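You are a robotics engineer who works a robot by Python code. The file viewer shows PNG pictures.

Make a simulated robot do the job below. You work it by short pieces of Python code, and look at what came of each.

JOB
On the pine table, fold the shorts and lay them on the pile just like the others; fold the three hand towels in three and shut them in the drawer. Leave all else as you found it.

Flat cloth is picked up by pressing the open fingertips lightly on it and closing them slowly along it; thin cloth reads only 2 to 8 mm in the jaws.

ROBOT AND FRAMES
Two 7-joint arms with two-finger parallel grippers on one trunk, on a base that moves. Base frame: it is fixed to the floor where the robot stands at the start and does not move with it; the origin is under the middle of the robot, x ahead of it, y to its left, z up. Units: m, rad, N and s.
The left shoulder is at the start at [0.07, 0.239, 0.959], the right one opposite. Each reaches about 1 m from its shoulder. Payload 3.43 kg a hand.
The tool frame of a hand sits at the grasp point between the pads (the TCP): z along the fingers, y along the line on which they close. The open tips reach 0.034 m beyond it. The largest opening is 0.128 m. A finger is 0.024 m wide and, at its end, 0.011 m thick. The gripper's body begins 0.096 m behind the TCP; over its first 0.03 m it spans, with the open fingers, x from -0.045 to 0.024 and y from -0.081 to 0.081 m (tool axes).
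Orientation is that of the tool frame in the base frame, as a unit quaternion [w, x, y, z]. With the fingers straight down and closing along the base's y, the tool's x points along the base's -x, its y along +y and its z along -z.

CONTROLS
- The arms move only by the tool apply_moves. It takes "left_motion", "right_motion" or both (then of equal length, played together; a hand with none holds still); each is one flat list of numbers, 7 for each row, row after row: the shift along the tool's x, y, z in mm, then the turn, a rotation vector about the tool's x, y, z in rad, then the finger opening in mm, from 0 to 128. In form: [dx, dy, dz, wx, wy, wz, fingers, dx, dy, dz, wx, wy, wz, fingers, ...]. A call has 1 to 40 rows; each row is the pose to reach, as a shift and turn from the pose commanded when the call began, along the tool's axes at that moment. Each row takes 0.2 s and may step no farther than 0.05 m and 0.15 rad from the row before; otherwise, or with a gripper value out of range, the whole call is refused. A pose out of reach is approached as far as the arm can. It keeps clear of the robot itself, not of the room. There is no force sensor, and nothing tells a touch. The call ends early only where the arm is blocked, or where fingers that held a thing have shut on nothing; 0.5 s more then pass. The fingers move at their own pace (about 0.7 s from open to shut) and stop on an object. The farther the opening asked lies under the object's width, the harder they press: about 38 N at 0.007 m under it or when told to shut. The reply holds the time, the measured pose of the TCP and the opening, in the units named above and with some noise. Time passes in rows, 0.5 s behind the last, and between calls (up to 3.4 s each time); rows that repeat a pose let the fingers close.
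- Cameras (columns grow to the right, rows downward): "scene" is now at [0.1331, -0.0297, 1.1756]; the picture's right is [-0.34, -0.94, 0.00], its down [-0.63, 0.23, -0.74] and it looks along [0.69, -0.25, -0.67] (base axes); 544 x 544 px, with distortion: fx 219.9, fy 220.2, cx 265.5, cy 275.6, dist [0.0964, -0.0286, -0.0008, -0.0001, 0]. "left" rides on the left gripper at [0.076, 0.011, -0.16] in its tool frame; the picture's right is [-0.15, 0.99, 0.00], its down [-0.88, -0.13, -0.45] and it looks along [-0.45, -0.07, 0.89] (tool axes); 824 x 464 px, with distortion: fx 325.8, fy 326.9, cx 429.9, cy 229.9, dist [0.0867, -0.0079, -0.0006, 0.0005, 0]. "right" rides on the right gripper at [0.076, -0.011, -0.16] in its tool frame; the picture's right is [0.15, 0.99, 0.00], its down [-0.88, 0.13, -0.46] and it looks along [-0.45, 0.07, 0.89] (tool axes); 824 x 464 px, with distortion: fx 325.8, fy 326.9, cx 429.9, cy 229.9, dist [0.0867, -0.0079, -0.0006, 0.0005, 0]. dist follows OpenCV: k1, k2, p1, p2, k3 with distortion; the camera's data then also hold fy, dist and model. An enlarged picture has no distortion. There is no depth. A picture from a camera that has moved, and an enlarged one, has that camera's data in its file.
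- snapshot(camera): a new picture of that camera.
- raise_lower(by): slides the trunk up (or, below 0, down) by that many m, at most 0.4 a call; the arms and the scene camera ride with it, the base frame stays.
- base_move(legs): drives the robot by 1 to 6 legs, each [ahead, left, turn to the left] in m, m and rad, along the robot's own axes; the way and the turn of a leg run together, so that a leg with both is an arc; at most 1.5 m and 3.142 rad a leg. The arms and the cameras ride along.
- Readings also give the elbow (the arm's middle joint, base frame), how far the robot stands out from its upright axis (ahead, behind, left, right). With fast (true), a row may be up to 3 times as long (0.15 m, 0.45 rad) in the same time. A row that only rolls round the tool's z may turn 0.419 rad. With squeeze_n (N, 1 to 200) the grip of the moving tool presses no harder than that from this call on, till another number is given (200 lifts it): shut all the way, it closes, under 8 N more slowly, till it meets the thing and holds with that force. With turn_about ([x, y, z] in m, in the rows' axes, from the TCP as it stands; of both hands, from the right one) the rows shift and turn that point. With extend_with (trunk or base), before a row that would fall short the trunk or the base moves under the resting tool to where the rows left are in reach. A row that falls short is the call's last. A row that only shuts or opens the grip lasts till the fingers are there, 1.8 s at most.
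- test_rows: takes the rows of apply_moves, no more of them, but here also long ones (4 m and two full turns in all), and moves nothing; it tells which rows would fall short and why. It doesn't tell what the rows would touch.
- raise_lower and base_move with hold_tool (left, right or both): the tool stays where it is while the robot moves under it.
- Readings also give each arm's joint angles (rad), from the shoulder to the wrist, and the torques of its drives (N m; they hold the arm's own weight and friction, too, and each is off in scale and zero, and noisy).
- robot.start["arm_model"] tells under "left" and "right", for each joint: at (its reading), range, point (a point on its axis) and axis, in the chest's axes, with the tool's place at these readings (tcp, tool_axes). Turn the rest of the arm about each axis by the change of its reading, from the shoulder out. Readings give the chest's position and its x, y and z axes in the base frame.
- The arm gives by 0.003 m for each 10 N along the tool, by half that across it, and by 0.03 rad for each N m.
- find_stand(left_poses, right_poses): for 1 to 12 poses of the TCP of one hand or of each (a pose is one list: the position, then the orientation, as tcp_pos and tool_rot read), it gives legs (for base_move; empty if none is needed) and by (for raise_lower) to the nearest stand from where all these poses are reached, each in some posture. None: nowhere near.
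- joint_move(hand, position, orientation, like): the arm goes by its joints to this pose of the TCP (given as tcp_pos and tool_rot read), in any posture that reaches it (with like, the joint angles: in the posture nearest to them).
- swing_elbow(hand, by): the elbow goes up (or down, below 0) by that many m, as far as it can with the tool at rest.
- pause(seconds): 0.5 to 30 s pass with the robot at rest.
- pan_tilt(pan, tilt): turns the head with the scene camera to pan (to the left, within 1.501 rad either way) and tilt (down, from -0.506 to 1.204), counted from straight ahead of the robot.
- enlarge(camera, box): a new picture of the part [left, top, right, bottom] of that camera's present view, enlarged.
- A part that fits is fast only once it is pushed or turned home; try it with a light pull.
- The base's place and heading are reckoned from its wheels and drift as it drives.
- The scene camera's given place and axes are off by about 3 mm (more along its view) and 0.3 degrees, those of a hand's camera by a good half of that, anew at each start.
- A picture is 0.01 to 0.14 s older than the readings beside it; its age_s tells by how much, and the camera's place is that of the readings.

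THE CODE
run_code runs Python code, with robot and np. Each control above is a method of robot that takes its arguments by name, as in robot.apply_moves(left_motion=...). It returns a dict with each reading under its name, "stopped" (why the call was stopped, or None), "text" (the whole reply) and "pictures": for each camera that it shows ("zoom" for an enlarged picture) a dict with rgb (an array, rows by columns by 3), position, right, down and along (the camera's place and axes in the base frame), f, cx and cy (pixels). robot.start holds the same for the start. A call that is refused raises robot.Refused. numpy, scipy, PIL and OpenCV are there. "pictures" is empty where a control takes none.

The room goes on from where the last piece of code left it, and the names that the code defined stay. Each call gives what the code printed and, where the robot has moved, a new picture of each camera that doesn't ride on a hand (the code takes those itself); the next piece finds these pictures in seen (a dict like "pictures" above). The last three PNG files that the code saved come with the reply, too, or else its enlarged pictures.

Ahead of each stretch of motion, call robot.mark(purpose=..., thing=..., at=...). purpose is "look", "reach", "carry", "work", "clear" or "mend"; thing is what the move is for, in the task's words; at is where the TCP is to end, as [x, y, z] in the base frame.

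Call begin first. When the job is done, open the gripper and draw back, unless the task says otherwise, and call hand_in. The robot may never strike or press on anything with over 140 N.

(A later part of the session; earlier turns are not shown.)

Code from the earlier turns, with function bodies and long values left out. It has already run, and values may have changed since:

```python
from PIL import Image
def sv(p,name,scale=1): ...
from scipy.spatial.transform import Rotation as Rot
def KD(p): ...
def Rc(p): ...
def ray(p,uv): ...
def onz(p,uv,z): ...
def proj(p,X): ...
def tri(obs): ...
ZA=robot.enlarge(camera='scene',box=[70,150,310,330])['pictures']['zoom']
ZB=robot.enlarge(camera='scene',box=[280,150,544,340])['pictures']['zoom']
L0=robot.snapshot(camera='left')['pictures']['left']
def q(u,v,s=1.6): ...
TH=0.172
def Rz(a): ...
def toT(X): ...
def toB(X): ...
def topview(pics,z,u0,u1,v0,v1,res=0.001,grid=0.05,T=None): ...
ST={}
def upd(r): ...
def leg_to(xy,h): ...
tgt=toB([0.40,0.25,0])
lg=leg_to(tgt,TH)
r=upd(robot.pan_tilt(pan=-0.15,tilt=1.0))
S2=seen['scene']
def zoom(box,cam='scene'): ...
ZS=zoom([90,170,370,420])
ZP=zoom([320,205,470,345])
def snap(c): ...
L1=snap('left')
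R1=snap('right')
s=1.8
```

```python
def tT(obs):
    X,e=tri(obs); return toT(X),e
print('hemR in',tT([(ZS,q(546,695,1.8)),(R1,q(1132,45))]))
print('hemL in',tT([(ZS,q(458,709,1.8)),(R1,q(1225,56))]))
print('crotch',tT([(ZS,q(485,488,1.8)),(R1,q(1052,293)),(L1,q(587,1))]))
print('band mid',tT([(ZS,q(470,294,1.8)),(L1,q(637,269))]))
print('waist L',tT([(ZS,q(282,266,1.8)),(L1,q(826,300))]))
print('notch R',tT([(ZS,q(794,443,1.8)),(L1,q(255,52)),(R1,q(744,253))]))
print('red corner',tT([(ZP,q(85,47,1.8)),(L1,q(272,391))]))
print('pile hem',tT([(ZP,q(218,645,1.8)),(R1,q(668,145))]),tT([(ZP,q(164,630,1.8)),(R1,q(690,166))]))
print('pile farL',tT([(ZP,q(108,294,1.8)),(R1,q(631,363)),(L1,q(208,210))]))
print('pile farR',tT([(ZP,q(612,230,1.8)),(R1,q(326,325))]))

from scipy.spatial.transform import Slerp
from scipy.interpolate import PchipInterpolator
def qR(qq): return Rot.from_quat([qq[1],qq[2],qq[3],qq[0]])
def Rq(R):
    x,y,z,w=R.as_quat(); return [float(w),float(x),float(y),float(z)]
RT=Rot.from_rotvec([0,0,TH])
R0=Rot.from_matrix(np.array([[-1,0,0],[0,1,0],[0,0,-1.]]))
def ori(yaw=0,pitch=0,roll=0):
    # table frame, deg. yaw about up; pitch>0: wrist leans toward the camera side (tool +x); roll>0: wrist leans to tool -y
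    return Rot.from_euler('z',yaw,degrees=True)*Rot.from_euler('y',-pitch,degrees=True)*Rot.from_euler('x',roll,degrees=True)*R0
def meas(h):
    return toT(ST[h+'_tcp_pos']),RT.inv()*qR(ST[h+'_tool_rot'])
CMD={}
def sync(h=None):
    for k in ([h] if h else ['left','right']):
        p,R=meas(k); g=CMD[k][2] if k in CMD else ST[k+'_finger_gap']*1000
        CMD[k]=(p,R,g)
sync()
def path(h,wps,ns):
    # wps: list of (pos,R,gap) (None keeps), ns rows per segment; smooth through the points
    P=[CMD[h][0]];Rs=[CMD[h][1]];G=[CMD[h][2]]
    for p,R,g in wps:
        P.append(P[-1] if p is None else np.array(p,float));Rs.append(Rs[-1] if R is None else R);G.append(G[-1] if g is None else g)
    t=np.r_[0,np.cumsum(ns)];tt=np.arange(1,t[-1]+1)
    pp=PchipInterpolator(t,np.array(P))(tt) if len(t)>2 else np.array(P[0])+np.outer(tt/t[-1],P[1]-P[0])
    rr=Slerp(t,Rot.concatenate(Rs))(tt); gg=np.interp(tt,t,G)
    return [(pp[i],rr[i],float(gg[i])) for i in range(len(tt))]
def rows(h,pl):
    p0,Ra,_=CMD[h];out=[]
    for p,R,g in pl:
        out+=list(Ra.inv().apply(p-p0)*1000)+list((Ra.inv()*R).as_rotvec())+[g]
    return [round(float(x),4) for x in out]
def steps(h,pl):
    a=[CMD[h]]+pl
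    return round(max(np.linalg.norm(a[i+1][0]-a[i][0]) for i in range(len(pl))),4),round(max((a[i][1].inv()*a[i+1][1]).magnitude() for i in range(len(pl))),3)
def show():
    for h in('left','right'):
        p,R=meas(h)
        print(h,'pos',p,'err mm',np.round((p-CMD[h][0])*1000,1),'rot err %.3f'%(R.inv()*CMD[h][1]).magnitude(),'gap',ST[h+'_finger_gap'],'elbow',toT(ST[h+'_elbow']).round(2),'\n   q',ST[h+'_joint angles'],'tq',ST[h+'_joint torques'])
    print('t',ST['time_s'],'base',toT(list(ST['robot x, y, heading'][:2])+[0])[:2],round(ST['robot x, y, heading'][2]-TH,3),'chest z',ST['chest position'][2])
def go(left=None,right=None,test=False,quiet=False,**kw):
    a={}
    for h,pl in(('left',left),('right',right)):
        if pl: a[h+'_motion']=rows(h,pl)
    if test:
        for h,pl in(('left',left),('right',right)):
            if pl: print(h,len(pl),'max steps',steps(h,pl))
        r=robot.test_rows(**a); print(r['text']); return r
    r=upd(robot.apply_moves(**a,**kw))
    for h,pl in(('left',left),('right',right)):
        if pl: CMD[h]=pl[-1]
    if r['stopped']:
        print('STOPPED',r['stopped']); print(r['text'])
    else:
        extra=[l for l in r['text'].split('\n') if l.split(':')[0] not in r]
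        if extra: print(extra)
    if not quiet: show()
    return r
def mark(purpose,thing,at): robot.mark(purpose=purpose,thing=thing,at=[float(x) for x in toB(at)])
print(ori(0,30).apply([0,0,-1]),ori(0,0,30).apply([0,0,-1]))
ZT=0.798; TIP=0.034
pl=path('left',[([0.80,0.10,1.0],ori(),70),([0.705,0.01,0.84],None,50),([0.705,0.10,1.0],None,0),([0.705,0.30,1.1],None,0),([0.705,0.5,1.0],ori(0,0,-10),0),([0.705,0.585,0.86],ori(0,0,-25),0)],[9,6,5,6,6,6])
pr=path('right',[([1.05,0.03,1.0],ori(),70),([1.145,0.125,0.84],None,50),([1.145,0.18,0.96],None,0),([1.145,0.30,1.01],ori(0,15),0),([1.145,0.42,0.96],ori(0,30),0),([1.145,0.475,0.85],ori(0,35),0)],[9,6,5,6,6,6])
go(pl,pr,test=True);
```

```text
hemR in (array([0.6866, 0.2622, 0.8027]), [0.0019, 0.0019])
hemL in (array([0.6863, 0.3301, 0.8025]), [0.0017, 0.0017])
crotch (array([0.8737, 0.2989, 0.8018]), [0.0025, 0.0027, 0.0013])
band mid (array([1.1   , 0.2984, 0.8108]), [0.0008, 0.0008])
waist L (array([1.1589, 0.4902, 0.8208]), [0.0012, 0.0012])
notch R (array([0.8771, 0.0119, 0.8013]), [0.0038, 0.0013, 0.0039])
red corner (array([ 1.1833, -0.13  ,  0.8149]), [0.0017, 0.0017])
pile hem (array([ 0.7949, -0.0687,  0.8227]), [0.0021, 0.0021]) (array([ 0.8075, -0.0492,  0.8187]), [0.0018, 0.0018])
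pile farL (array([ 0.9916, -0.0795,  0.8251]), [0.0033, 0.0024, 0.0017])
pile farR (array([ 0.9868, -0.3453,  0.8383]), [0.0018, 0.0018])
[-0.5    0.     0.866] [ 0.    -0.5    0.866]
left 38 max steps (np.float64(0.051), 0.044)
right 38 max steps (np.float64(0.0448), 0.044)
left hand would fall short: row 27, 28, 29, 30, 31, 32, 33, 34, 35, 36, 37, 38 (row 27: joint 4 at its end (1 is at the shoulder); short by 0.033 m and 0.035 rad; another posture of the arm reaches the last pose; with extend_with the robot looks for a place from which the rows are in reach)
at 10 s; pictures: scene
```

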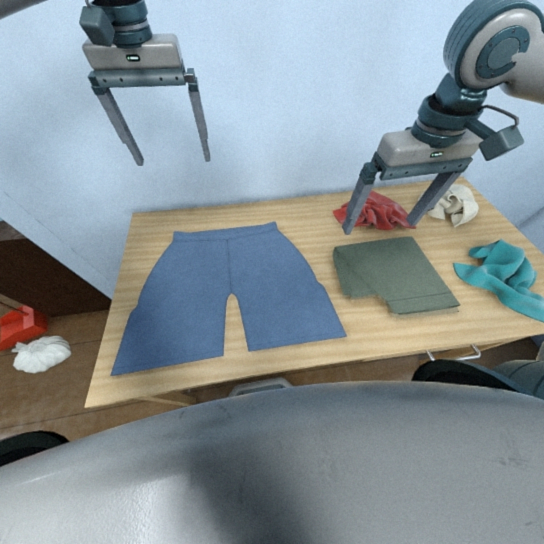

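```python
def tip(p,R,g=None): return (np.array(p,float)-R.apply([0,0,TIP]),R,g)
pl=path('left',[([0.80,0.26,1.08],ori(),80),tip([0.703,0.013,0.835],ori(),38),tip([0.703,0.08,0.94],ori(0,-10),0),tip([0.705,0.30,1.06],ori(0,-30,-10),0),tip([0.705,0.48,0.94],ori(0,-20,-30),0),tip([0.703,0.565,0.83],ori(0,0,-45),0)],[7,9,4,7,6,5])
pr=path('right',[([1.06,-0.02,1.04],ori(),80),tip([1.145,0.134,0.845],ori(),38),tip([1.145,0.17,0.90],ori(),0),tip([1.145,0.29,0.96],ori(0,18),0),tip([1.145,0.39,0.90],ori(0,28),0),tip([1.145,0.445,0.825],ori(0,30),0)],[7,9,4,7,6,5])
go(pl,pr,test=True);
```

```text
left 38 max steps (np.float64(0.0505), 0.087)
right 38 max steps (np.float64(0.0427), 0.045)
every row is in reach
at 10 s; pictures: scene
```

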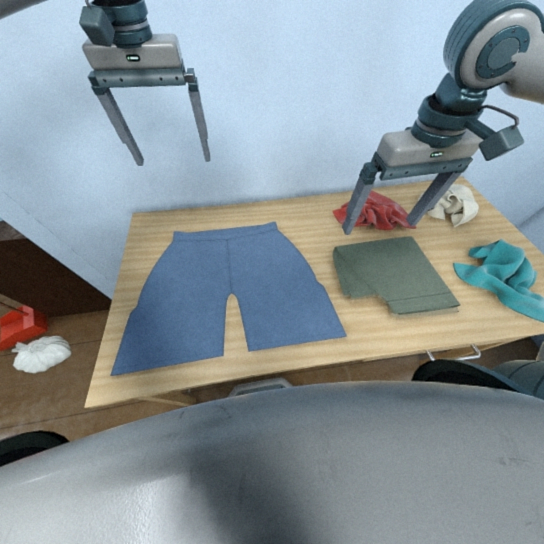

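```python
mark('reach','shorts',[0.703,0.013,0.835])
pl=path('left',[([0.80,0.26,1.08],ori(),80),tip([0.703,0.013,0.835],ori(),40)],[8,10])
pr=path('right',[([1.06,-0.02,1.04],ori(),80),tip([1.145,0.134,0.845],ori(),40)],[8,10])
print(steps('left',pl),steps('right',pr))
go(pl,pr)
L2=snap('left');R2=snap('right'); sv(L2,'L.png',1.6); sv(R2,'R.png',1.6)
```

```text
(np.float64(0.0396), 0.0) (np.float64(0.0374), 0.001)
left pos [0.7028 0.0136 0.8702] err mm [-0.2  0.6  1.2] rot err 0.007 gap 0.04 elbow [0.86 0.3  1.2 ] 
   q [1.491, -0.386, -1.878, 1.768, 1.435, -1.312, 2.185] tq [23.75, -2.26, 12.48, 0.75, 0.18, 0.11, 0.01]
right pos [1.1438 0.1344 0.8799] err mm [-1.2  0.4  0.9] rot err 0.005 gap 0.04 elbow [ 0.89 -0.08  1.18] 
   q [1.431, 0.302, -1.651, 1.11, -1.637, 1.403, -2.323] tq [31.01, 4.11, 8.77, 1.49, 0.05, 0.01, 0.08]
t 15.0 base [0.401  0.2503] 0.003 chest z 1.2382
at 15 s; pictures: scene, L.png, R.png
```

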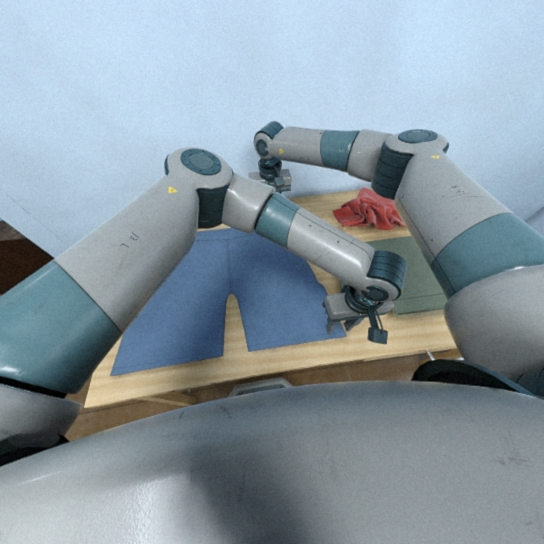

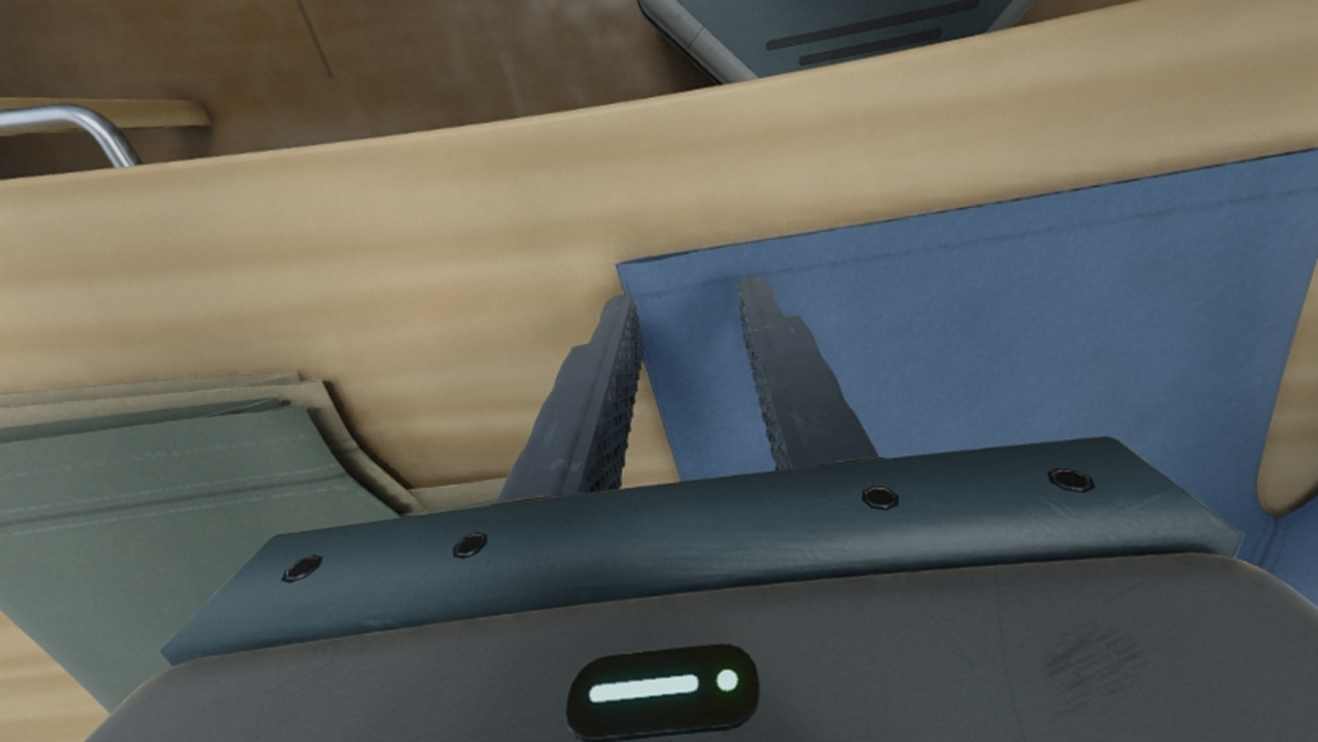

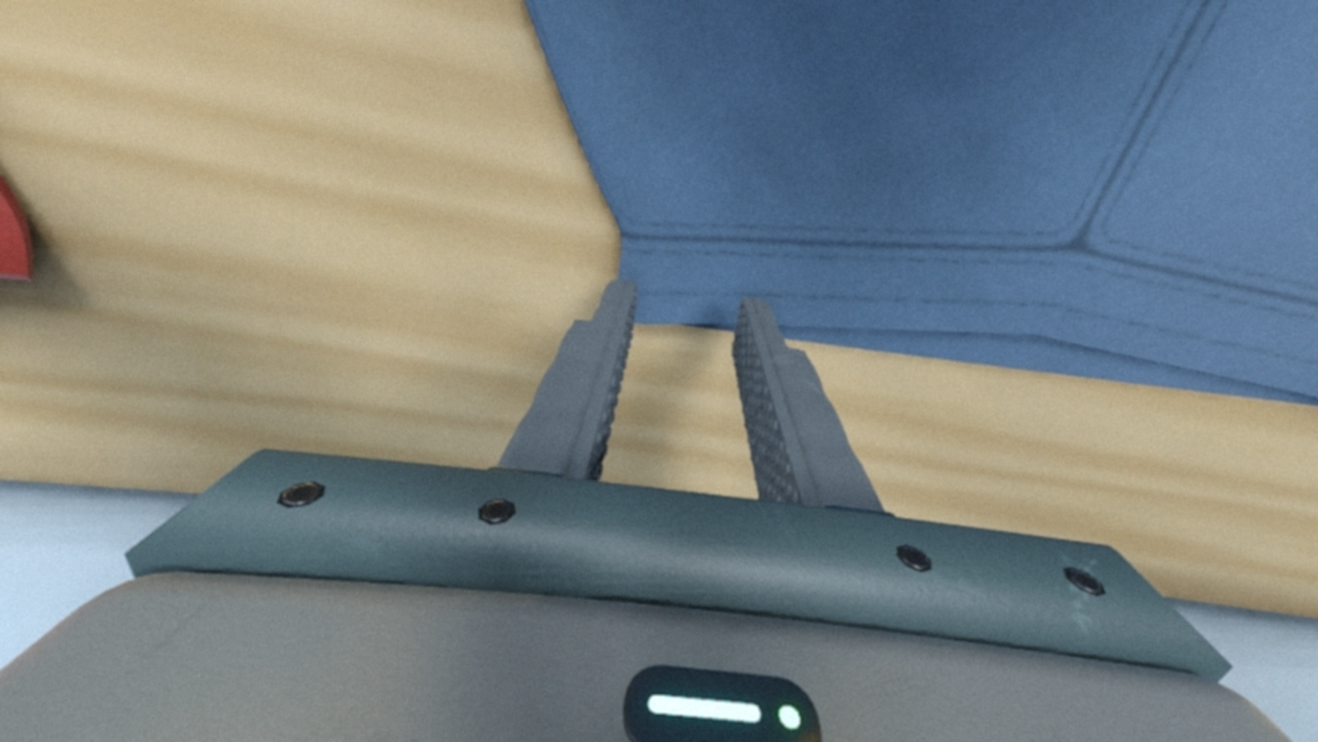

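```python
print('hem corner',tT([(L2,q(617,264)),(ZS,q(897,638,1.8))]),tT([(L2,q(617,264)),(L0,q(680,362))]))
print('crotch',tT([(L2,q(1277,515)),(R1,q(1052,293))]),tT([(L2,q(1277,515)),(L1,q(587,1))]))
print('band mid',tT([(R2,q(1081,245)),(L1,q(637,269))]),tT([(R2,q(1081,245)),(ZS,q(470,294,1.8))]))
print('band R',tT([(R2,q(621,235)),(L1,q(466,315))]),tT([(R2,q(621,235)),(R1,q(776,484))]))
print('back band edge',toT(onz(R2,[q(800,340),q(1300,403)],0.803)))
print('front band edge',toT(onz(R2,[q(650,323),q(1040,335)],0.812)))
# fingertips as seen vs. as told
for h,p in(('left',L2),('right',R2)):
    P,R=meas(h); pts=[toB(P+R.apply([x,y,TIP])) for y in(-.02,.02) for x in(.012,-.012)]
    print(h,proj(p,pts)*1.6)
```

```text
hem corner (array([ 0.6852, -0.0138,  0.818 ]), [0.0019, 0.0019]) (array([ 0.6927, -0.021 ,  0.7817]), [0.0007, 0.0007])
crotch (array([0.8716, 0.299 , 0.7997]), [0.0006, 0.0006]) (array([0.8735, 0.2998, 0.7981]), [0.0004, 0.0004])
band mid (array([1.101 , 0.2987, 0.8073]), [0.0003, 0.0003]) (array([1.1013, 0.2976, 0.8094]), [0.0004, 0.0004])
band R (array([1.1274, 0.1012, 0.7986]), [0.001, 0.001]) (array([1.1261, 0.1   , 0.8049]), [0.002, 0.002])
back band edge [[1.1633 0.1935 0.803 ]
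 [1.1618 0.4362 0.803 ]]
front band edge [[1.1616 0.1192 0.812 ]
 [1.1416 0.2978 0.812 ]]
left [[632.916  293.4635]
 [644.3745 349.1789]
 [735.6816 278.7948]
 [741.7978 336.0422]]
right [[640.772  282.425 ]
 [634.5843 339.1737]
 [742.947  297.0842]
 [731.4897 352.3615]]
at 15 s; pictures: none, as the robot has not moved
```

```python
mark('reach','shorts',[0.703,0.013,0.831])
pl=path('left',[tip([0.703,0.013,0.808],ori(),40),tip([0.703,0.013,0.797],ori(),40)],[2,3])
pr=path('right',[tip([1.143,0.133,0.810],ori(),40),tip([1.143,0.133,0.797],ori(),40)],[2,3])
go(pl,pr)
def hands(s=1.3):
    global HL,HR
    HL=snap('left');HR=snap('right'); sv(HL,'L.png',s); sv(HR,'R.png',s)
def handz(box=(280,70,580,330)):
    ims=[zoom(box,c)['rgb'] for c in('left','right')]
    Image.fromarray(np.hstack(ims)).save('H.png')
handz()
```

```text
left pos [0.702  0.013  0.8365] err mm [-1.   0.   5.5] rot err 0.004 gap 0.04 elbow [0.85 0.31 1.14] 
   q [1.333, -0.361, -1.868, 1.728, 1.312, -1.403, 2.145] tq [18.89, -6.16, 8.63, 1.07, 0.46, 0.45, -0.02]
right pos [1.1422 0.1335 0.8371] err mm [-0.8  0.5  6.1] rot err 0.004 gap 0.0398 elbow [ 0.89 -0.08  1.15] 
   q [1.374, 0.284, -1.667, 1.058, -1.665, 1.346, -2.347] tq [23.92, 2.73, 6.2, 0.99, -0.09, -0.62, 0.0]
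t 16.4 base [0.401  0.2503] 0.003 chest z 1.2389
at 17 s; pictures: scene, H.png
```

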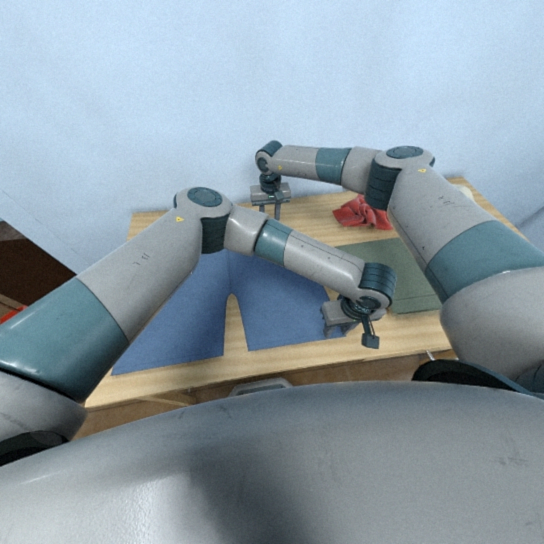

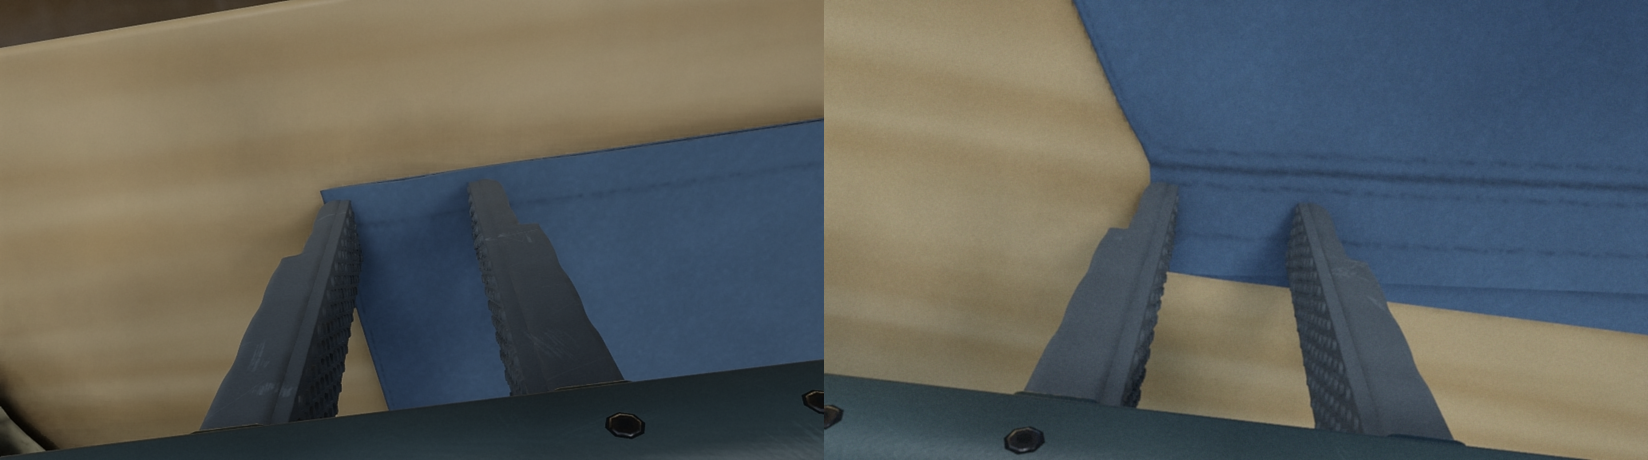

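```python
mark('work','shorts',[0.703,0.013,0.833])
def closing(h,p,R,gs): return [tip(p,R,g) for g in gs]
gs=[35,30,25,20,15,0,0]
go(closing('left',[0.703,0.013,0.7995],ori(),gs),closing('right',[1.143,0.133,0.7995],ori(),gs))
handz()
```

```text
left pos [0.7017 0.0134 0.8368] err mm [-1.3  0.4  3.3] rot err 0.004 gap 0.0025 elbow [0.85 0.31 1.14] 
   q [1.332, -0.361, -1.864, 1.73, 1.311, -1.405, 2.147] tq [21.07, -6.45, 10.09, 1.05, 0.28, 0.23, -0.06]
right pos [1.1417 0.1346 0.8387] err mm [-1.3  1.6  5.2] rot err 0.005 gap 0.007 elbow [ 0.89 -0.08  1.16] 
   q [1.377, 0.288, -1.667, 1.072, -1.669, 1.344, -2.339] tq [25.26, 5.0, 5.76, 0.44, -0.62, -0.12, 0.0]
t 23.1 base [0.401  0.2503] 0.003 chest z 1.2385
at 24 s; pictures: scene, H.png
```

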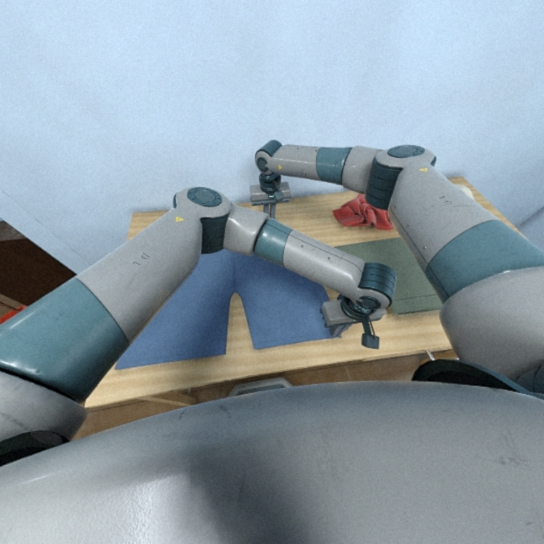

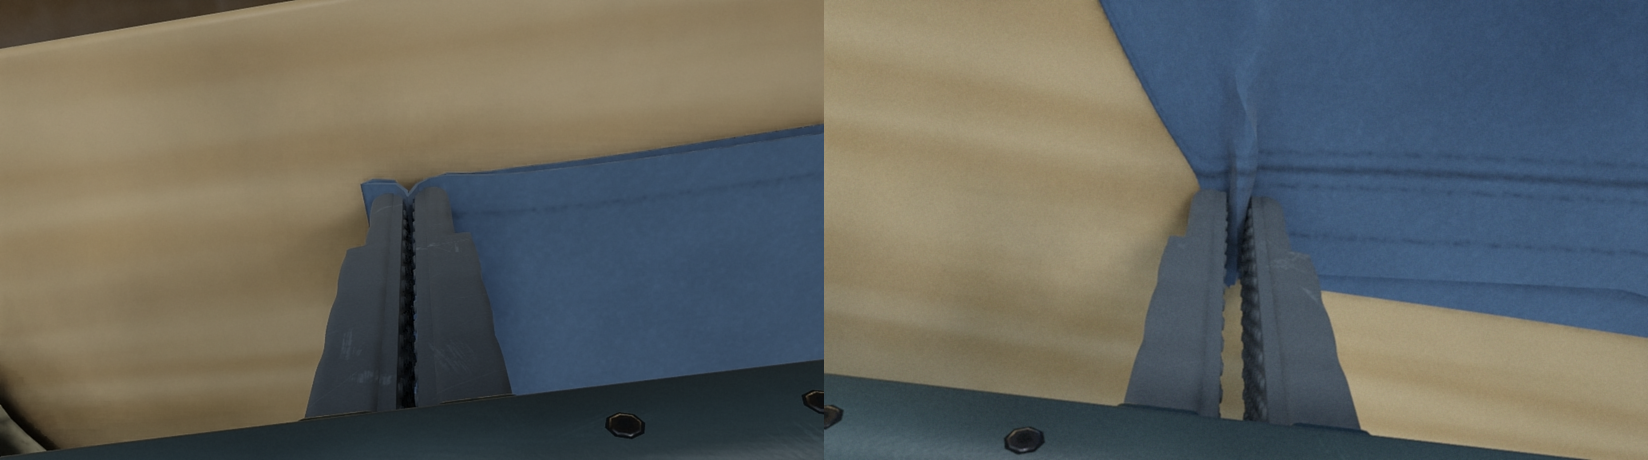

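```python
def top(u0,u1,v0,v1,z=0.803,res=None,name='T.png',n=2,grid=0.05):
    global SC,TILES
    SC=snap('scene')
    if res is None: res=max((v1-v0)/1300,(u1-u0)/950)
    TILES=[]
    us=np.linspace(u0,u1,n+1); vs=np.linspace(v0,v1,n+1)
    for i in range(n):
        for j in range(n):
            px=proj(SC,toB([[a,b,z] for a in us[i:i+2] for b in vs[j:j+2]]))
            lo=np.clip(px.min(0)-6,0,543);hi=np.clip(px.max(0)+6,1,544)
            if (hi-lo).min()>12: TILES.append(zoom([lo[0],lo[1],hi[0],hi[1]]))
    Image.fromarray(topview([SC]+TILES,z,u0,u1,v0,v1,res,grid)).save(name)
top(0.6,1.25,-0.1,0.7)
```

```text
at 24 s; pictures: T.png
```

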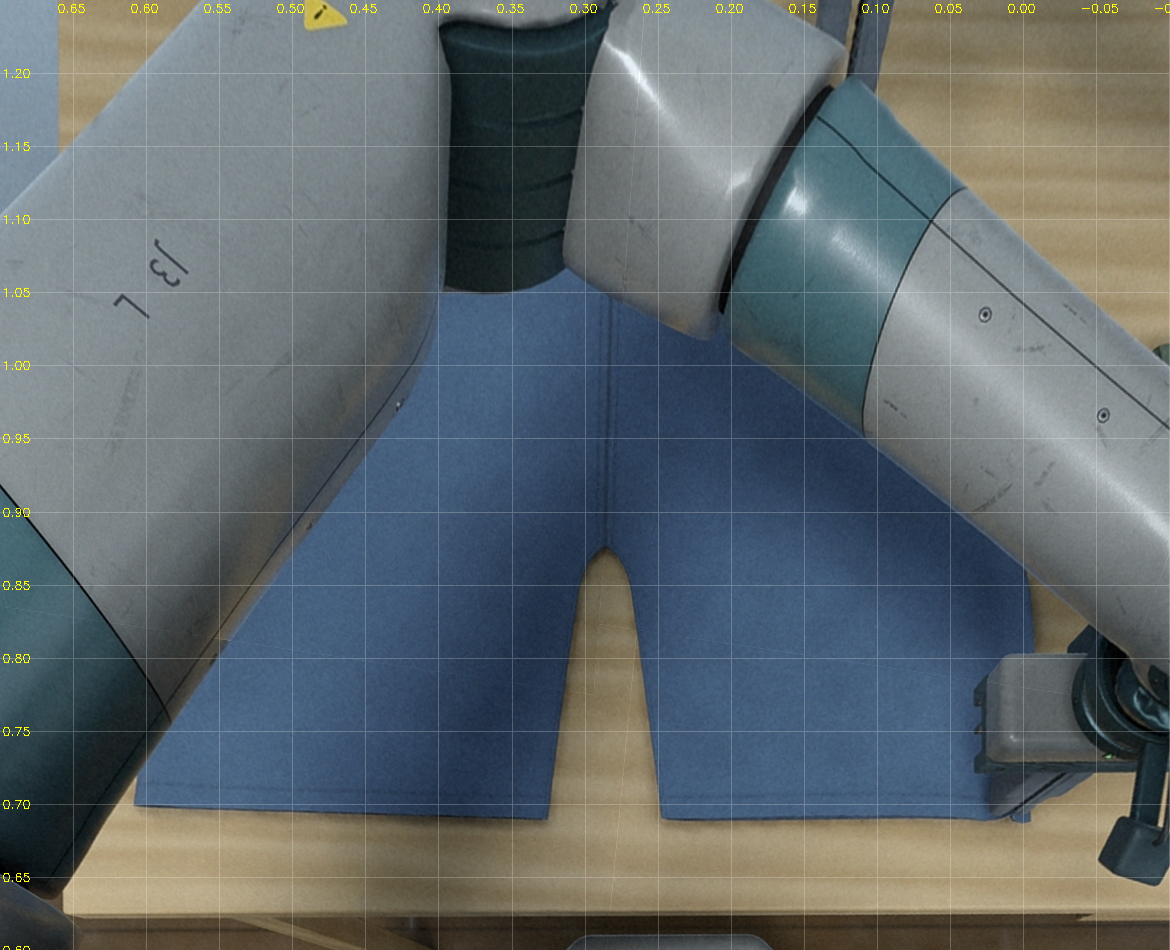

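```python
mark('work','shorts',[0.712,0.56,0.86])
N=26
pl=[];pr=[]
for i in range(1,N+1):
    s=i/N; s=0.5*s+0.5*(3*s*s-2*s**3); th=s*np.radians(168)
    sh=lambda x: np.sign(x)*abs(x)**1.15
    c=np.cos(th); sn=np.sin(th)**1.15; f=th/np.pi
    pl.append(tip([0.703+0.011*f+0.006*np.sin(th),0.286-0.273*sh(c),0.803+0.24*sn],ori(0,-30*np.sin(th)**1.2,-40*f**2.5),0))
    pr.append(tip([1.143+0.004*f,0.275-0.142*sh(c),0.804+0.125*sn],ori(0,28*min(1,f*1.25),0),0))
go(pl,pr,test=True)
r=go(pl,pr)
hands()
```

```text
left 26 max steps (np.float64(0.0383), 0.066)
right 26 max steps (np.float64(0.0197), 0.027)
every row is in reach
left pos [0.7156 0.5734 0.8704] err mm [-1.2  2.4 -0.2] rot err 0.006 gap 0.0025 elbow [0.51 0.92 1.21] 
   q [0.738, 1.539, -1.325, 2.332, 1.693, -0.831, 0.585] tq [8.71, 22.33, 8.11, 2.12, 0.46, 0.07, -0.04]
right pos [1.1293 0.4158 0.8551] err mm [-1.4  2.4  0.5] rot err 0.004 gap 0.007 elbow [0.88 0.11 1.16] 
   q [1.386, -0.168, -1.803, 1.056, -2.138, 1.187, -1.726] tq [28.09, 1.36, 7.99, 0.07, -0.83, -0.27, -0.03]
t 30.2 base [0.401  0.2503] 0.003 chest z 1.2395
at 31 s; pictures: scene, L.png, R.png
```

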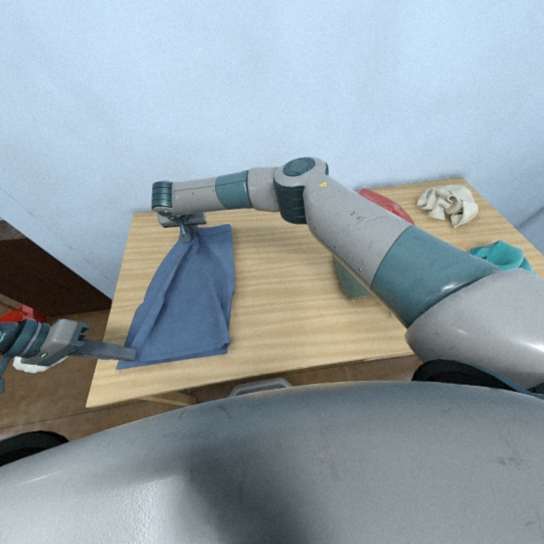

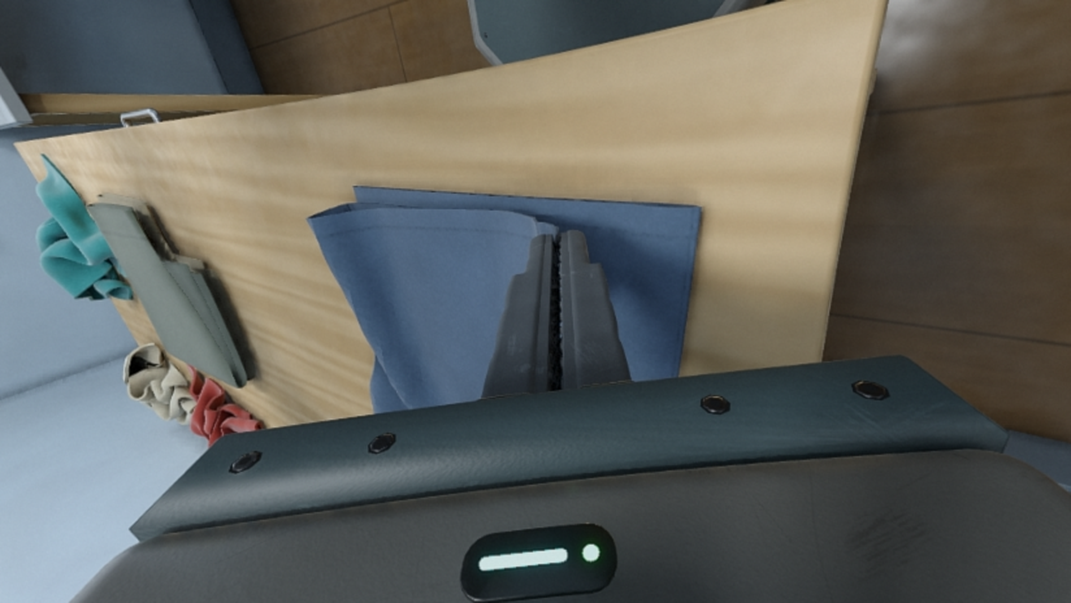

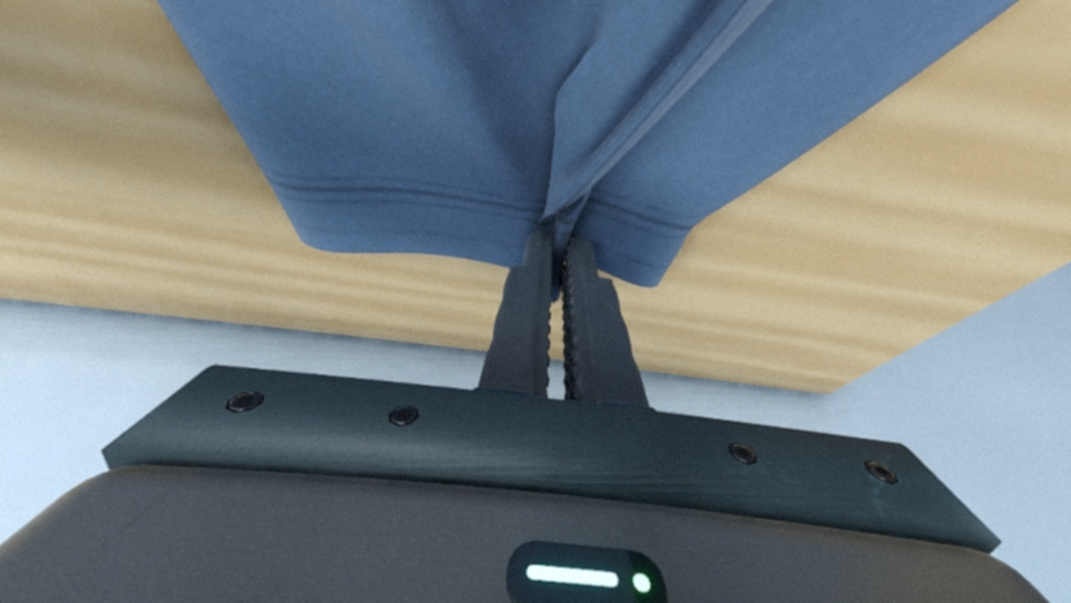

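```python
top(0.62,1.25,0.15,0.7)
sv(zoom([95,200,265,380]),'Z.png',1.8)
print(toT(onz(HL,[q(702,206,1.3),q(355,187,1.3),q(308,218,1.3)],0.803)))
print(toT(onz(HR,[q(655,287,1.3),q(308,246,1.3)],0.812)))
```

```text
[[0.6967 0.6103 0.803 ]
 [0.6898 0.3331 0.803 ]
 [0.7194 0.2428 0.803 ]]
[[1.1729 0.4743 0.812 ]
 [1.1801 0.2833 0.812 ]]
at 31 s; pictures: T.png, Z.png
```

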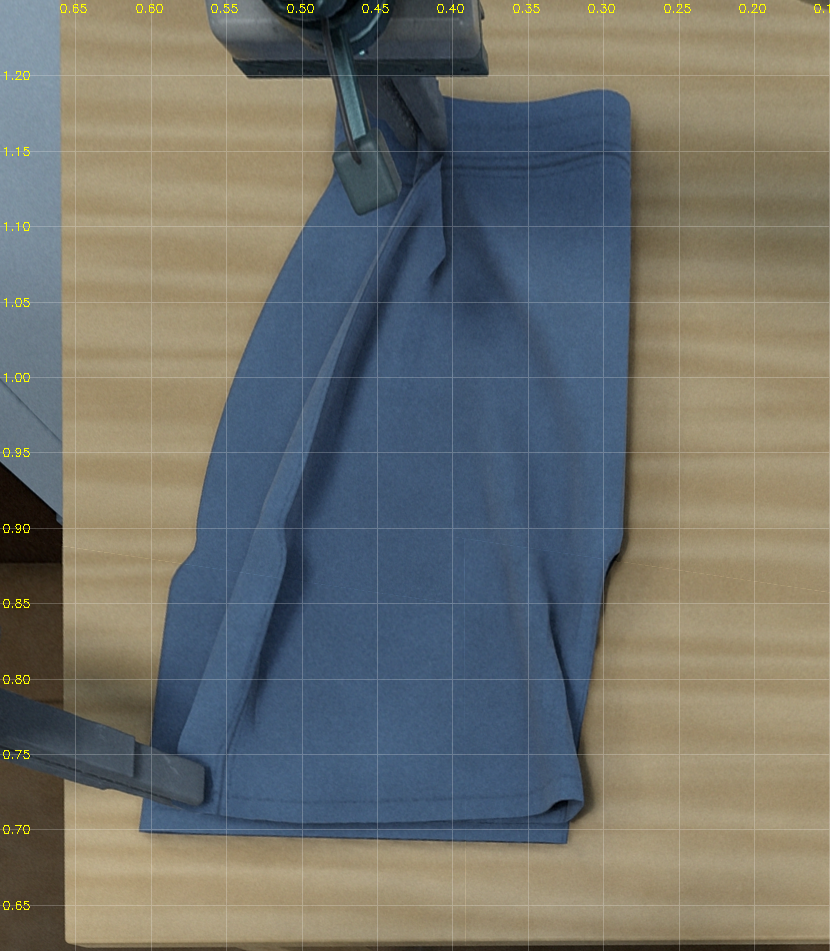

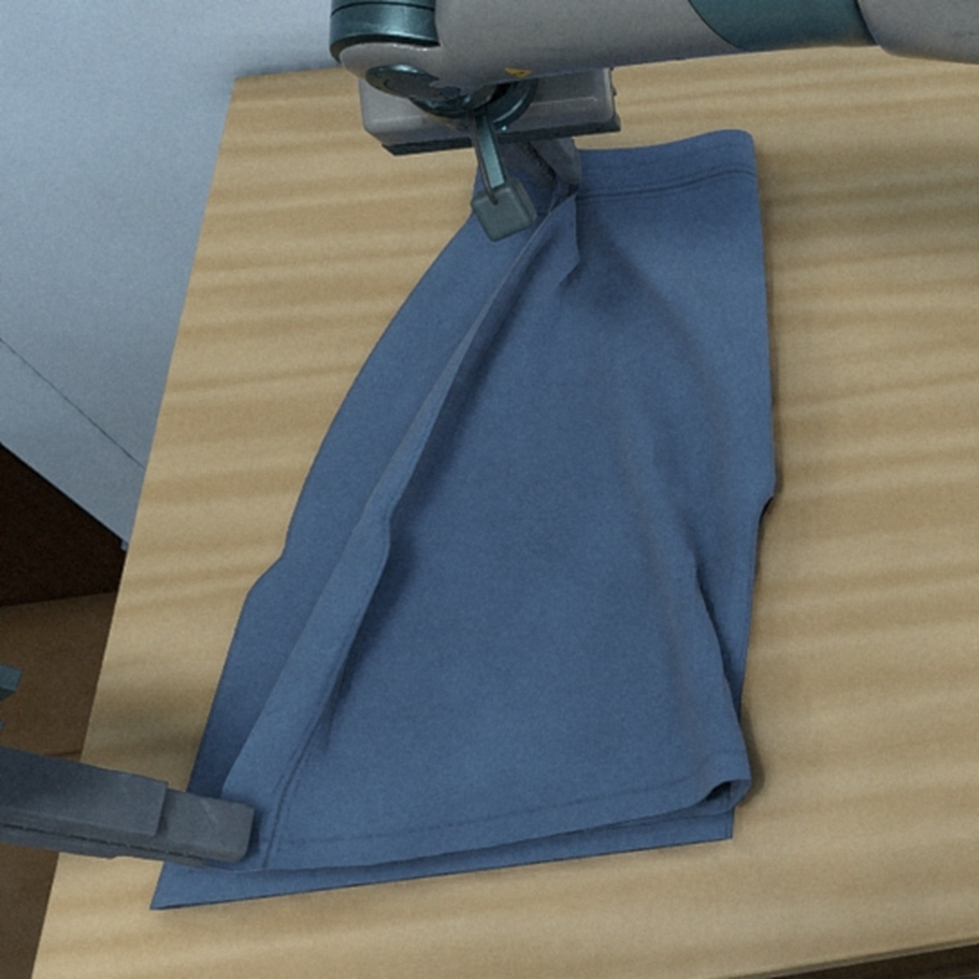

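```python
mark('work','shorts',[0.713,0.595,0.847])
pl=path('left',[tip([0.712,0.568,0.827],ori(0,0,-55),0)],[5])
pr=path('right',[tip([1.148,0.423,0.822],ori(0,31,-18),0)],[5])
go(pl,pr,test=True)
go(pl,pr,quiet=True)
mark('clear','shorts',[0.72,0.66,0.93])
pl=[tip([0.712,0.569,0.827],ori(0,0,-55),g) for g in(24,24,24)]
pr=[tip([1.148,0.426,0.822],ori(0,31,-18),g) for g in(24,24,24)]
pl+=[tip([0.712,v,z],ori(0,0,r_),24) for v,z,r_ in((0.582,0.829,-55),(0.598,0.833,-54),(0.615,0.845,-50),(0.625,0.865,-45),(0.63,0.89,-40))]
pr+=[tip([u,v,z],ori(0,31,r_),24) for u,v,z,r_ in((1.148,0.440,0.824,-15),(1.148,0.455,0.828,-11),(1.147,0.468,0.838,-7),(1.14,0.473,0.86,-3),(1.13,0.47,0.89,0))]
go(pl,pr,test=True)
go(pl,pr)
top(0.62,1.25,0.15,0.7); hands()
```

```text
left 5 max steps (np.float64(0.007), 0.076)
right 5 max steps (np.float64(0.0041), 0.064)
right hand would fall short: row 5 (row 5: joint 2 at its end (1 is at the shoulder); short by 0.004 m and 0.052 rad; the last pose is in reach with the trunk moved by -0.15 m; with extend_with the robot looks for a place from which the rows are in reach)
left 8 max steps (np.float64(0.0272), 0.087)
right 8 max steps (np.float64(0.032), 0.07)
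every row is in reach
left pos [0.7104 0.6522 0.9162] err mm [-1.6  0.4  0.2] rot err 0.004 gap 0.0244 elbow [0.45 0.92 1.29] 
   q [0.648, 1.765, -1.248, 2.201, 2.194, -0.812, -0.026] tq [6.75, 24.67, 9.49, 0.73, 0.47, 0.16, -0.04]
right pos [1.1105 0.4625 0.9216] err mm [-2.  -7.5  2.5] rot err 0.058 gap 0.0238 elbow [0.87 0.13 1.13] 
   q [1.29, -0.197, -1.461, 1.138, -2.396, 1.412, -1.806] tq [26.63, -0.18, 8.4, 3.78, -0.51, -0.28, 0.08]
t 35.5 base [0.401  0.2503] 0.003 chest z 1.2382
at 35 s; pictures: scene, T.png, L.png, R.png
```

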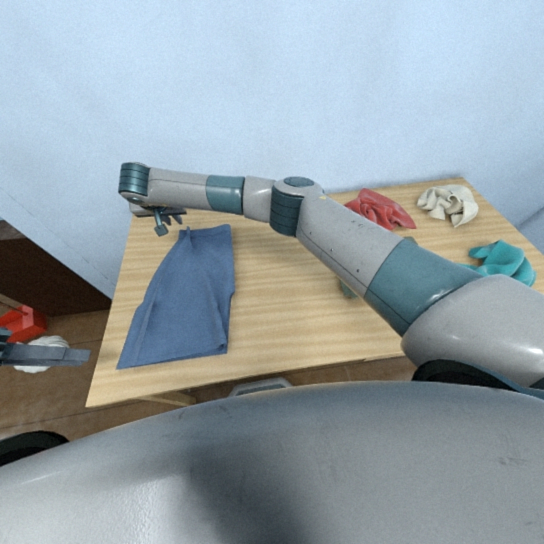

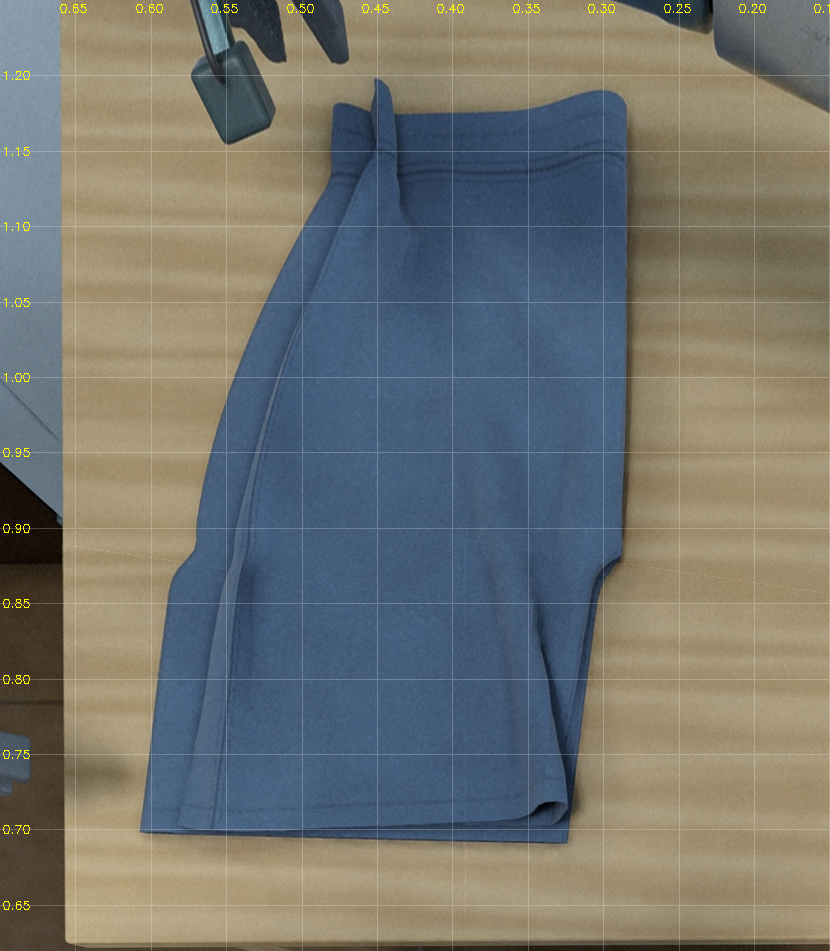

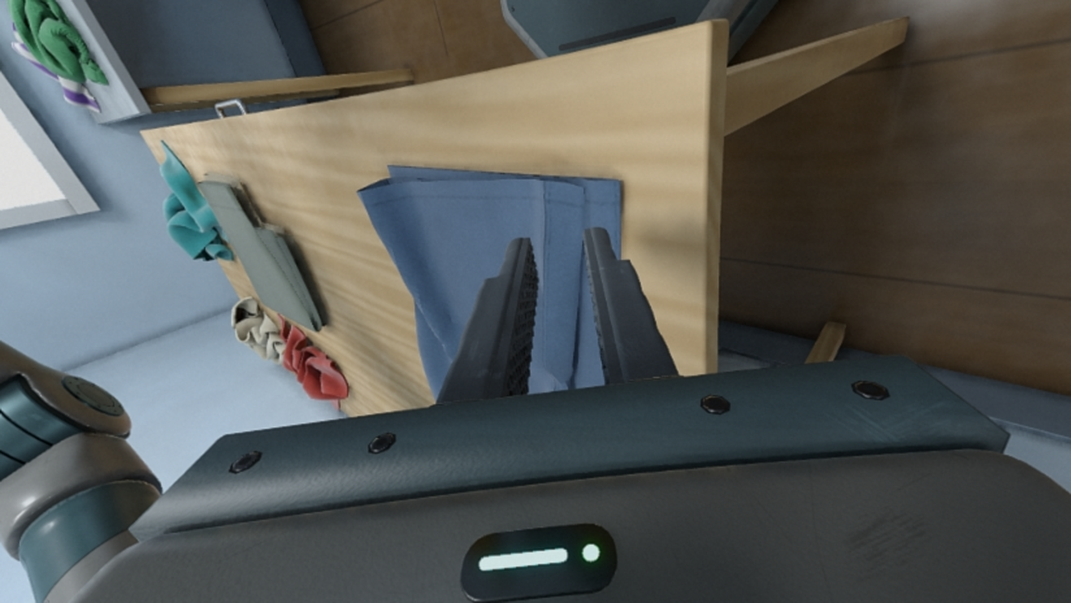

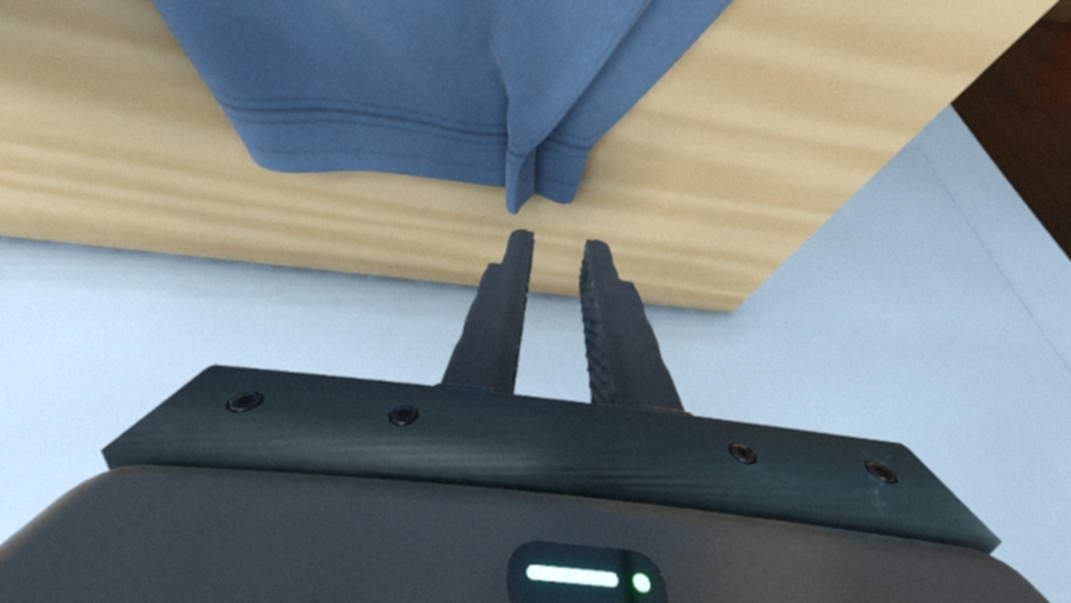

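```python
sv(zoom([110,280,200,375]),'Z1.png',1.6)
sv(zoom([380,110,520,320],'left'),'Z2.png',1.3)
sv(zoom([300,0,560,200],'right'),'Z3.png',1.3)
```

```text
at 35 s; pictures: Z1.png, Z2.png, Z3.png
```

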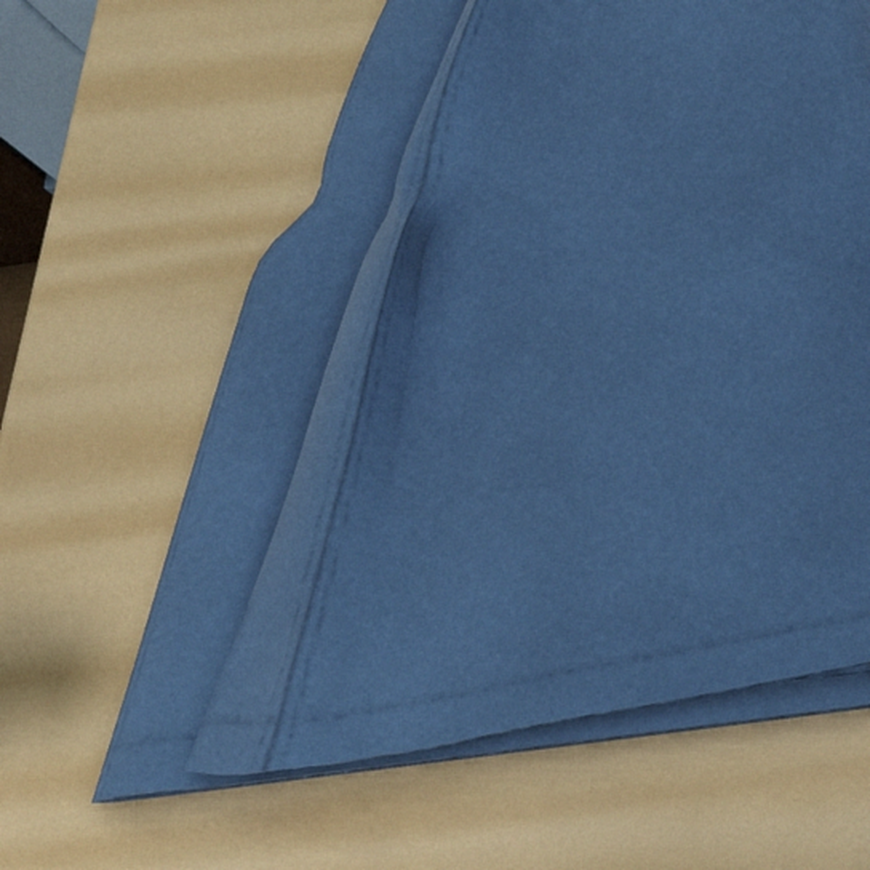

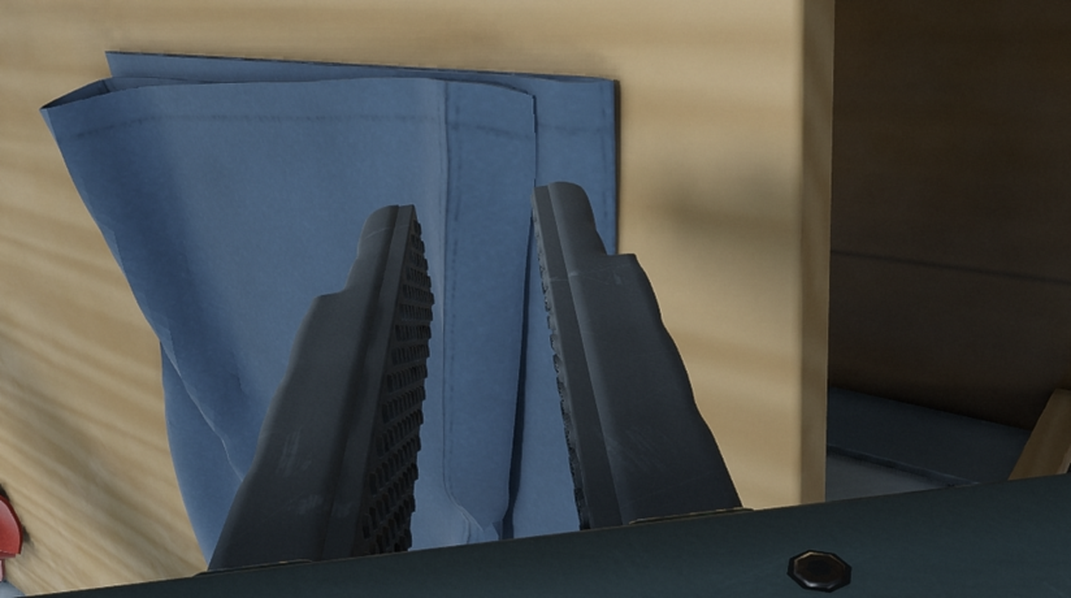

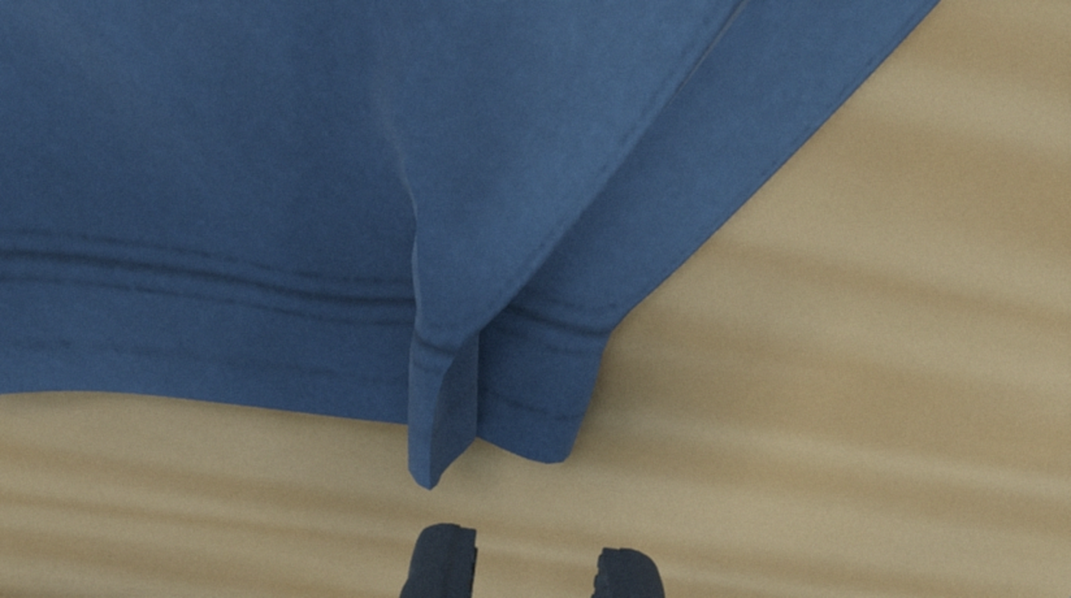

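```python
sync('right')
mark('mend','shorts',[0.775,0.58,0.84])
Y=ori(-90)
pl=path('left',[tip([0.765,0.55,0.87],ori(-65,0,-8),80),tip([0.772,0.532,0.825],Y,95),tip([0.772,0.532,0.8055],Y,95),tip([0.772,0.578,0.8055],Y,95),tip([0.78,0.58,0.85],Y,95)],[9,4,3,7,2])
pr=path('right',[tip([1.0,0.20,0.97],ori(-30,15),40),tip([0.92,-0.02,0.95],ori(-70,0),60)],[12,13])
def ok(r): return 'every row is in reach' in r['text']
def run(left=None,right=None,**kw):
    r=go(left,right,test=True)
    if ok(r): return go(left,right,**kw)
    print('NOT RUN')
run(pl,pr)
top(0.62,1.25,0.15,0.7); sv(snap('left'),'L.png',1.3)
```

```text
left 25 max steps (np.float64(0.0295), 0.139)
right 25 max steps (np.float64(0.0283), 0.057)
every row is in reach
left pos [0.7781 0.5798 0.8842] err mm [-1.9 -0.2  0.2] rot err 0.004 gap 0.0955 elbow [0.62 0.88 1.14] 
   q [0.894, 1.21, -1.22, 2.438, 1.199, -1.555, -0.382] tq [16.77, 14.27, 9.99, 2.25, 0.14, 0.09, -0.06]
right pos [ 0.9187 -0.0197  0.9852] err mm [-1.3  0.3  1.2] rot err 0.008 gap 0.0599 elbow [ 0.75 -0.32  1.2 ] 
   q [1.407, 0.939, -1.414, 2.112, -1.646, 1.644, -0.747] tq [20.4, 6.03, 9.5, 1.64, 0.06, -0.03, 0.07]
t 41.1 base [0.401  0.2503] 0.005 chest z 1.242
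at 41 s; pictures: scene, T.png, L.png
```

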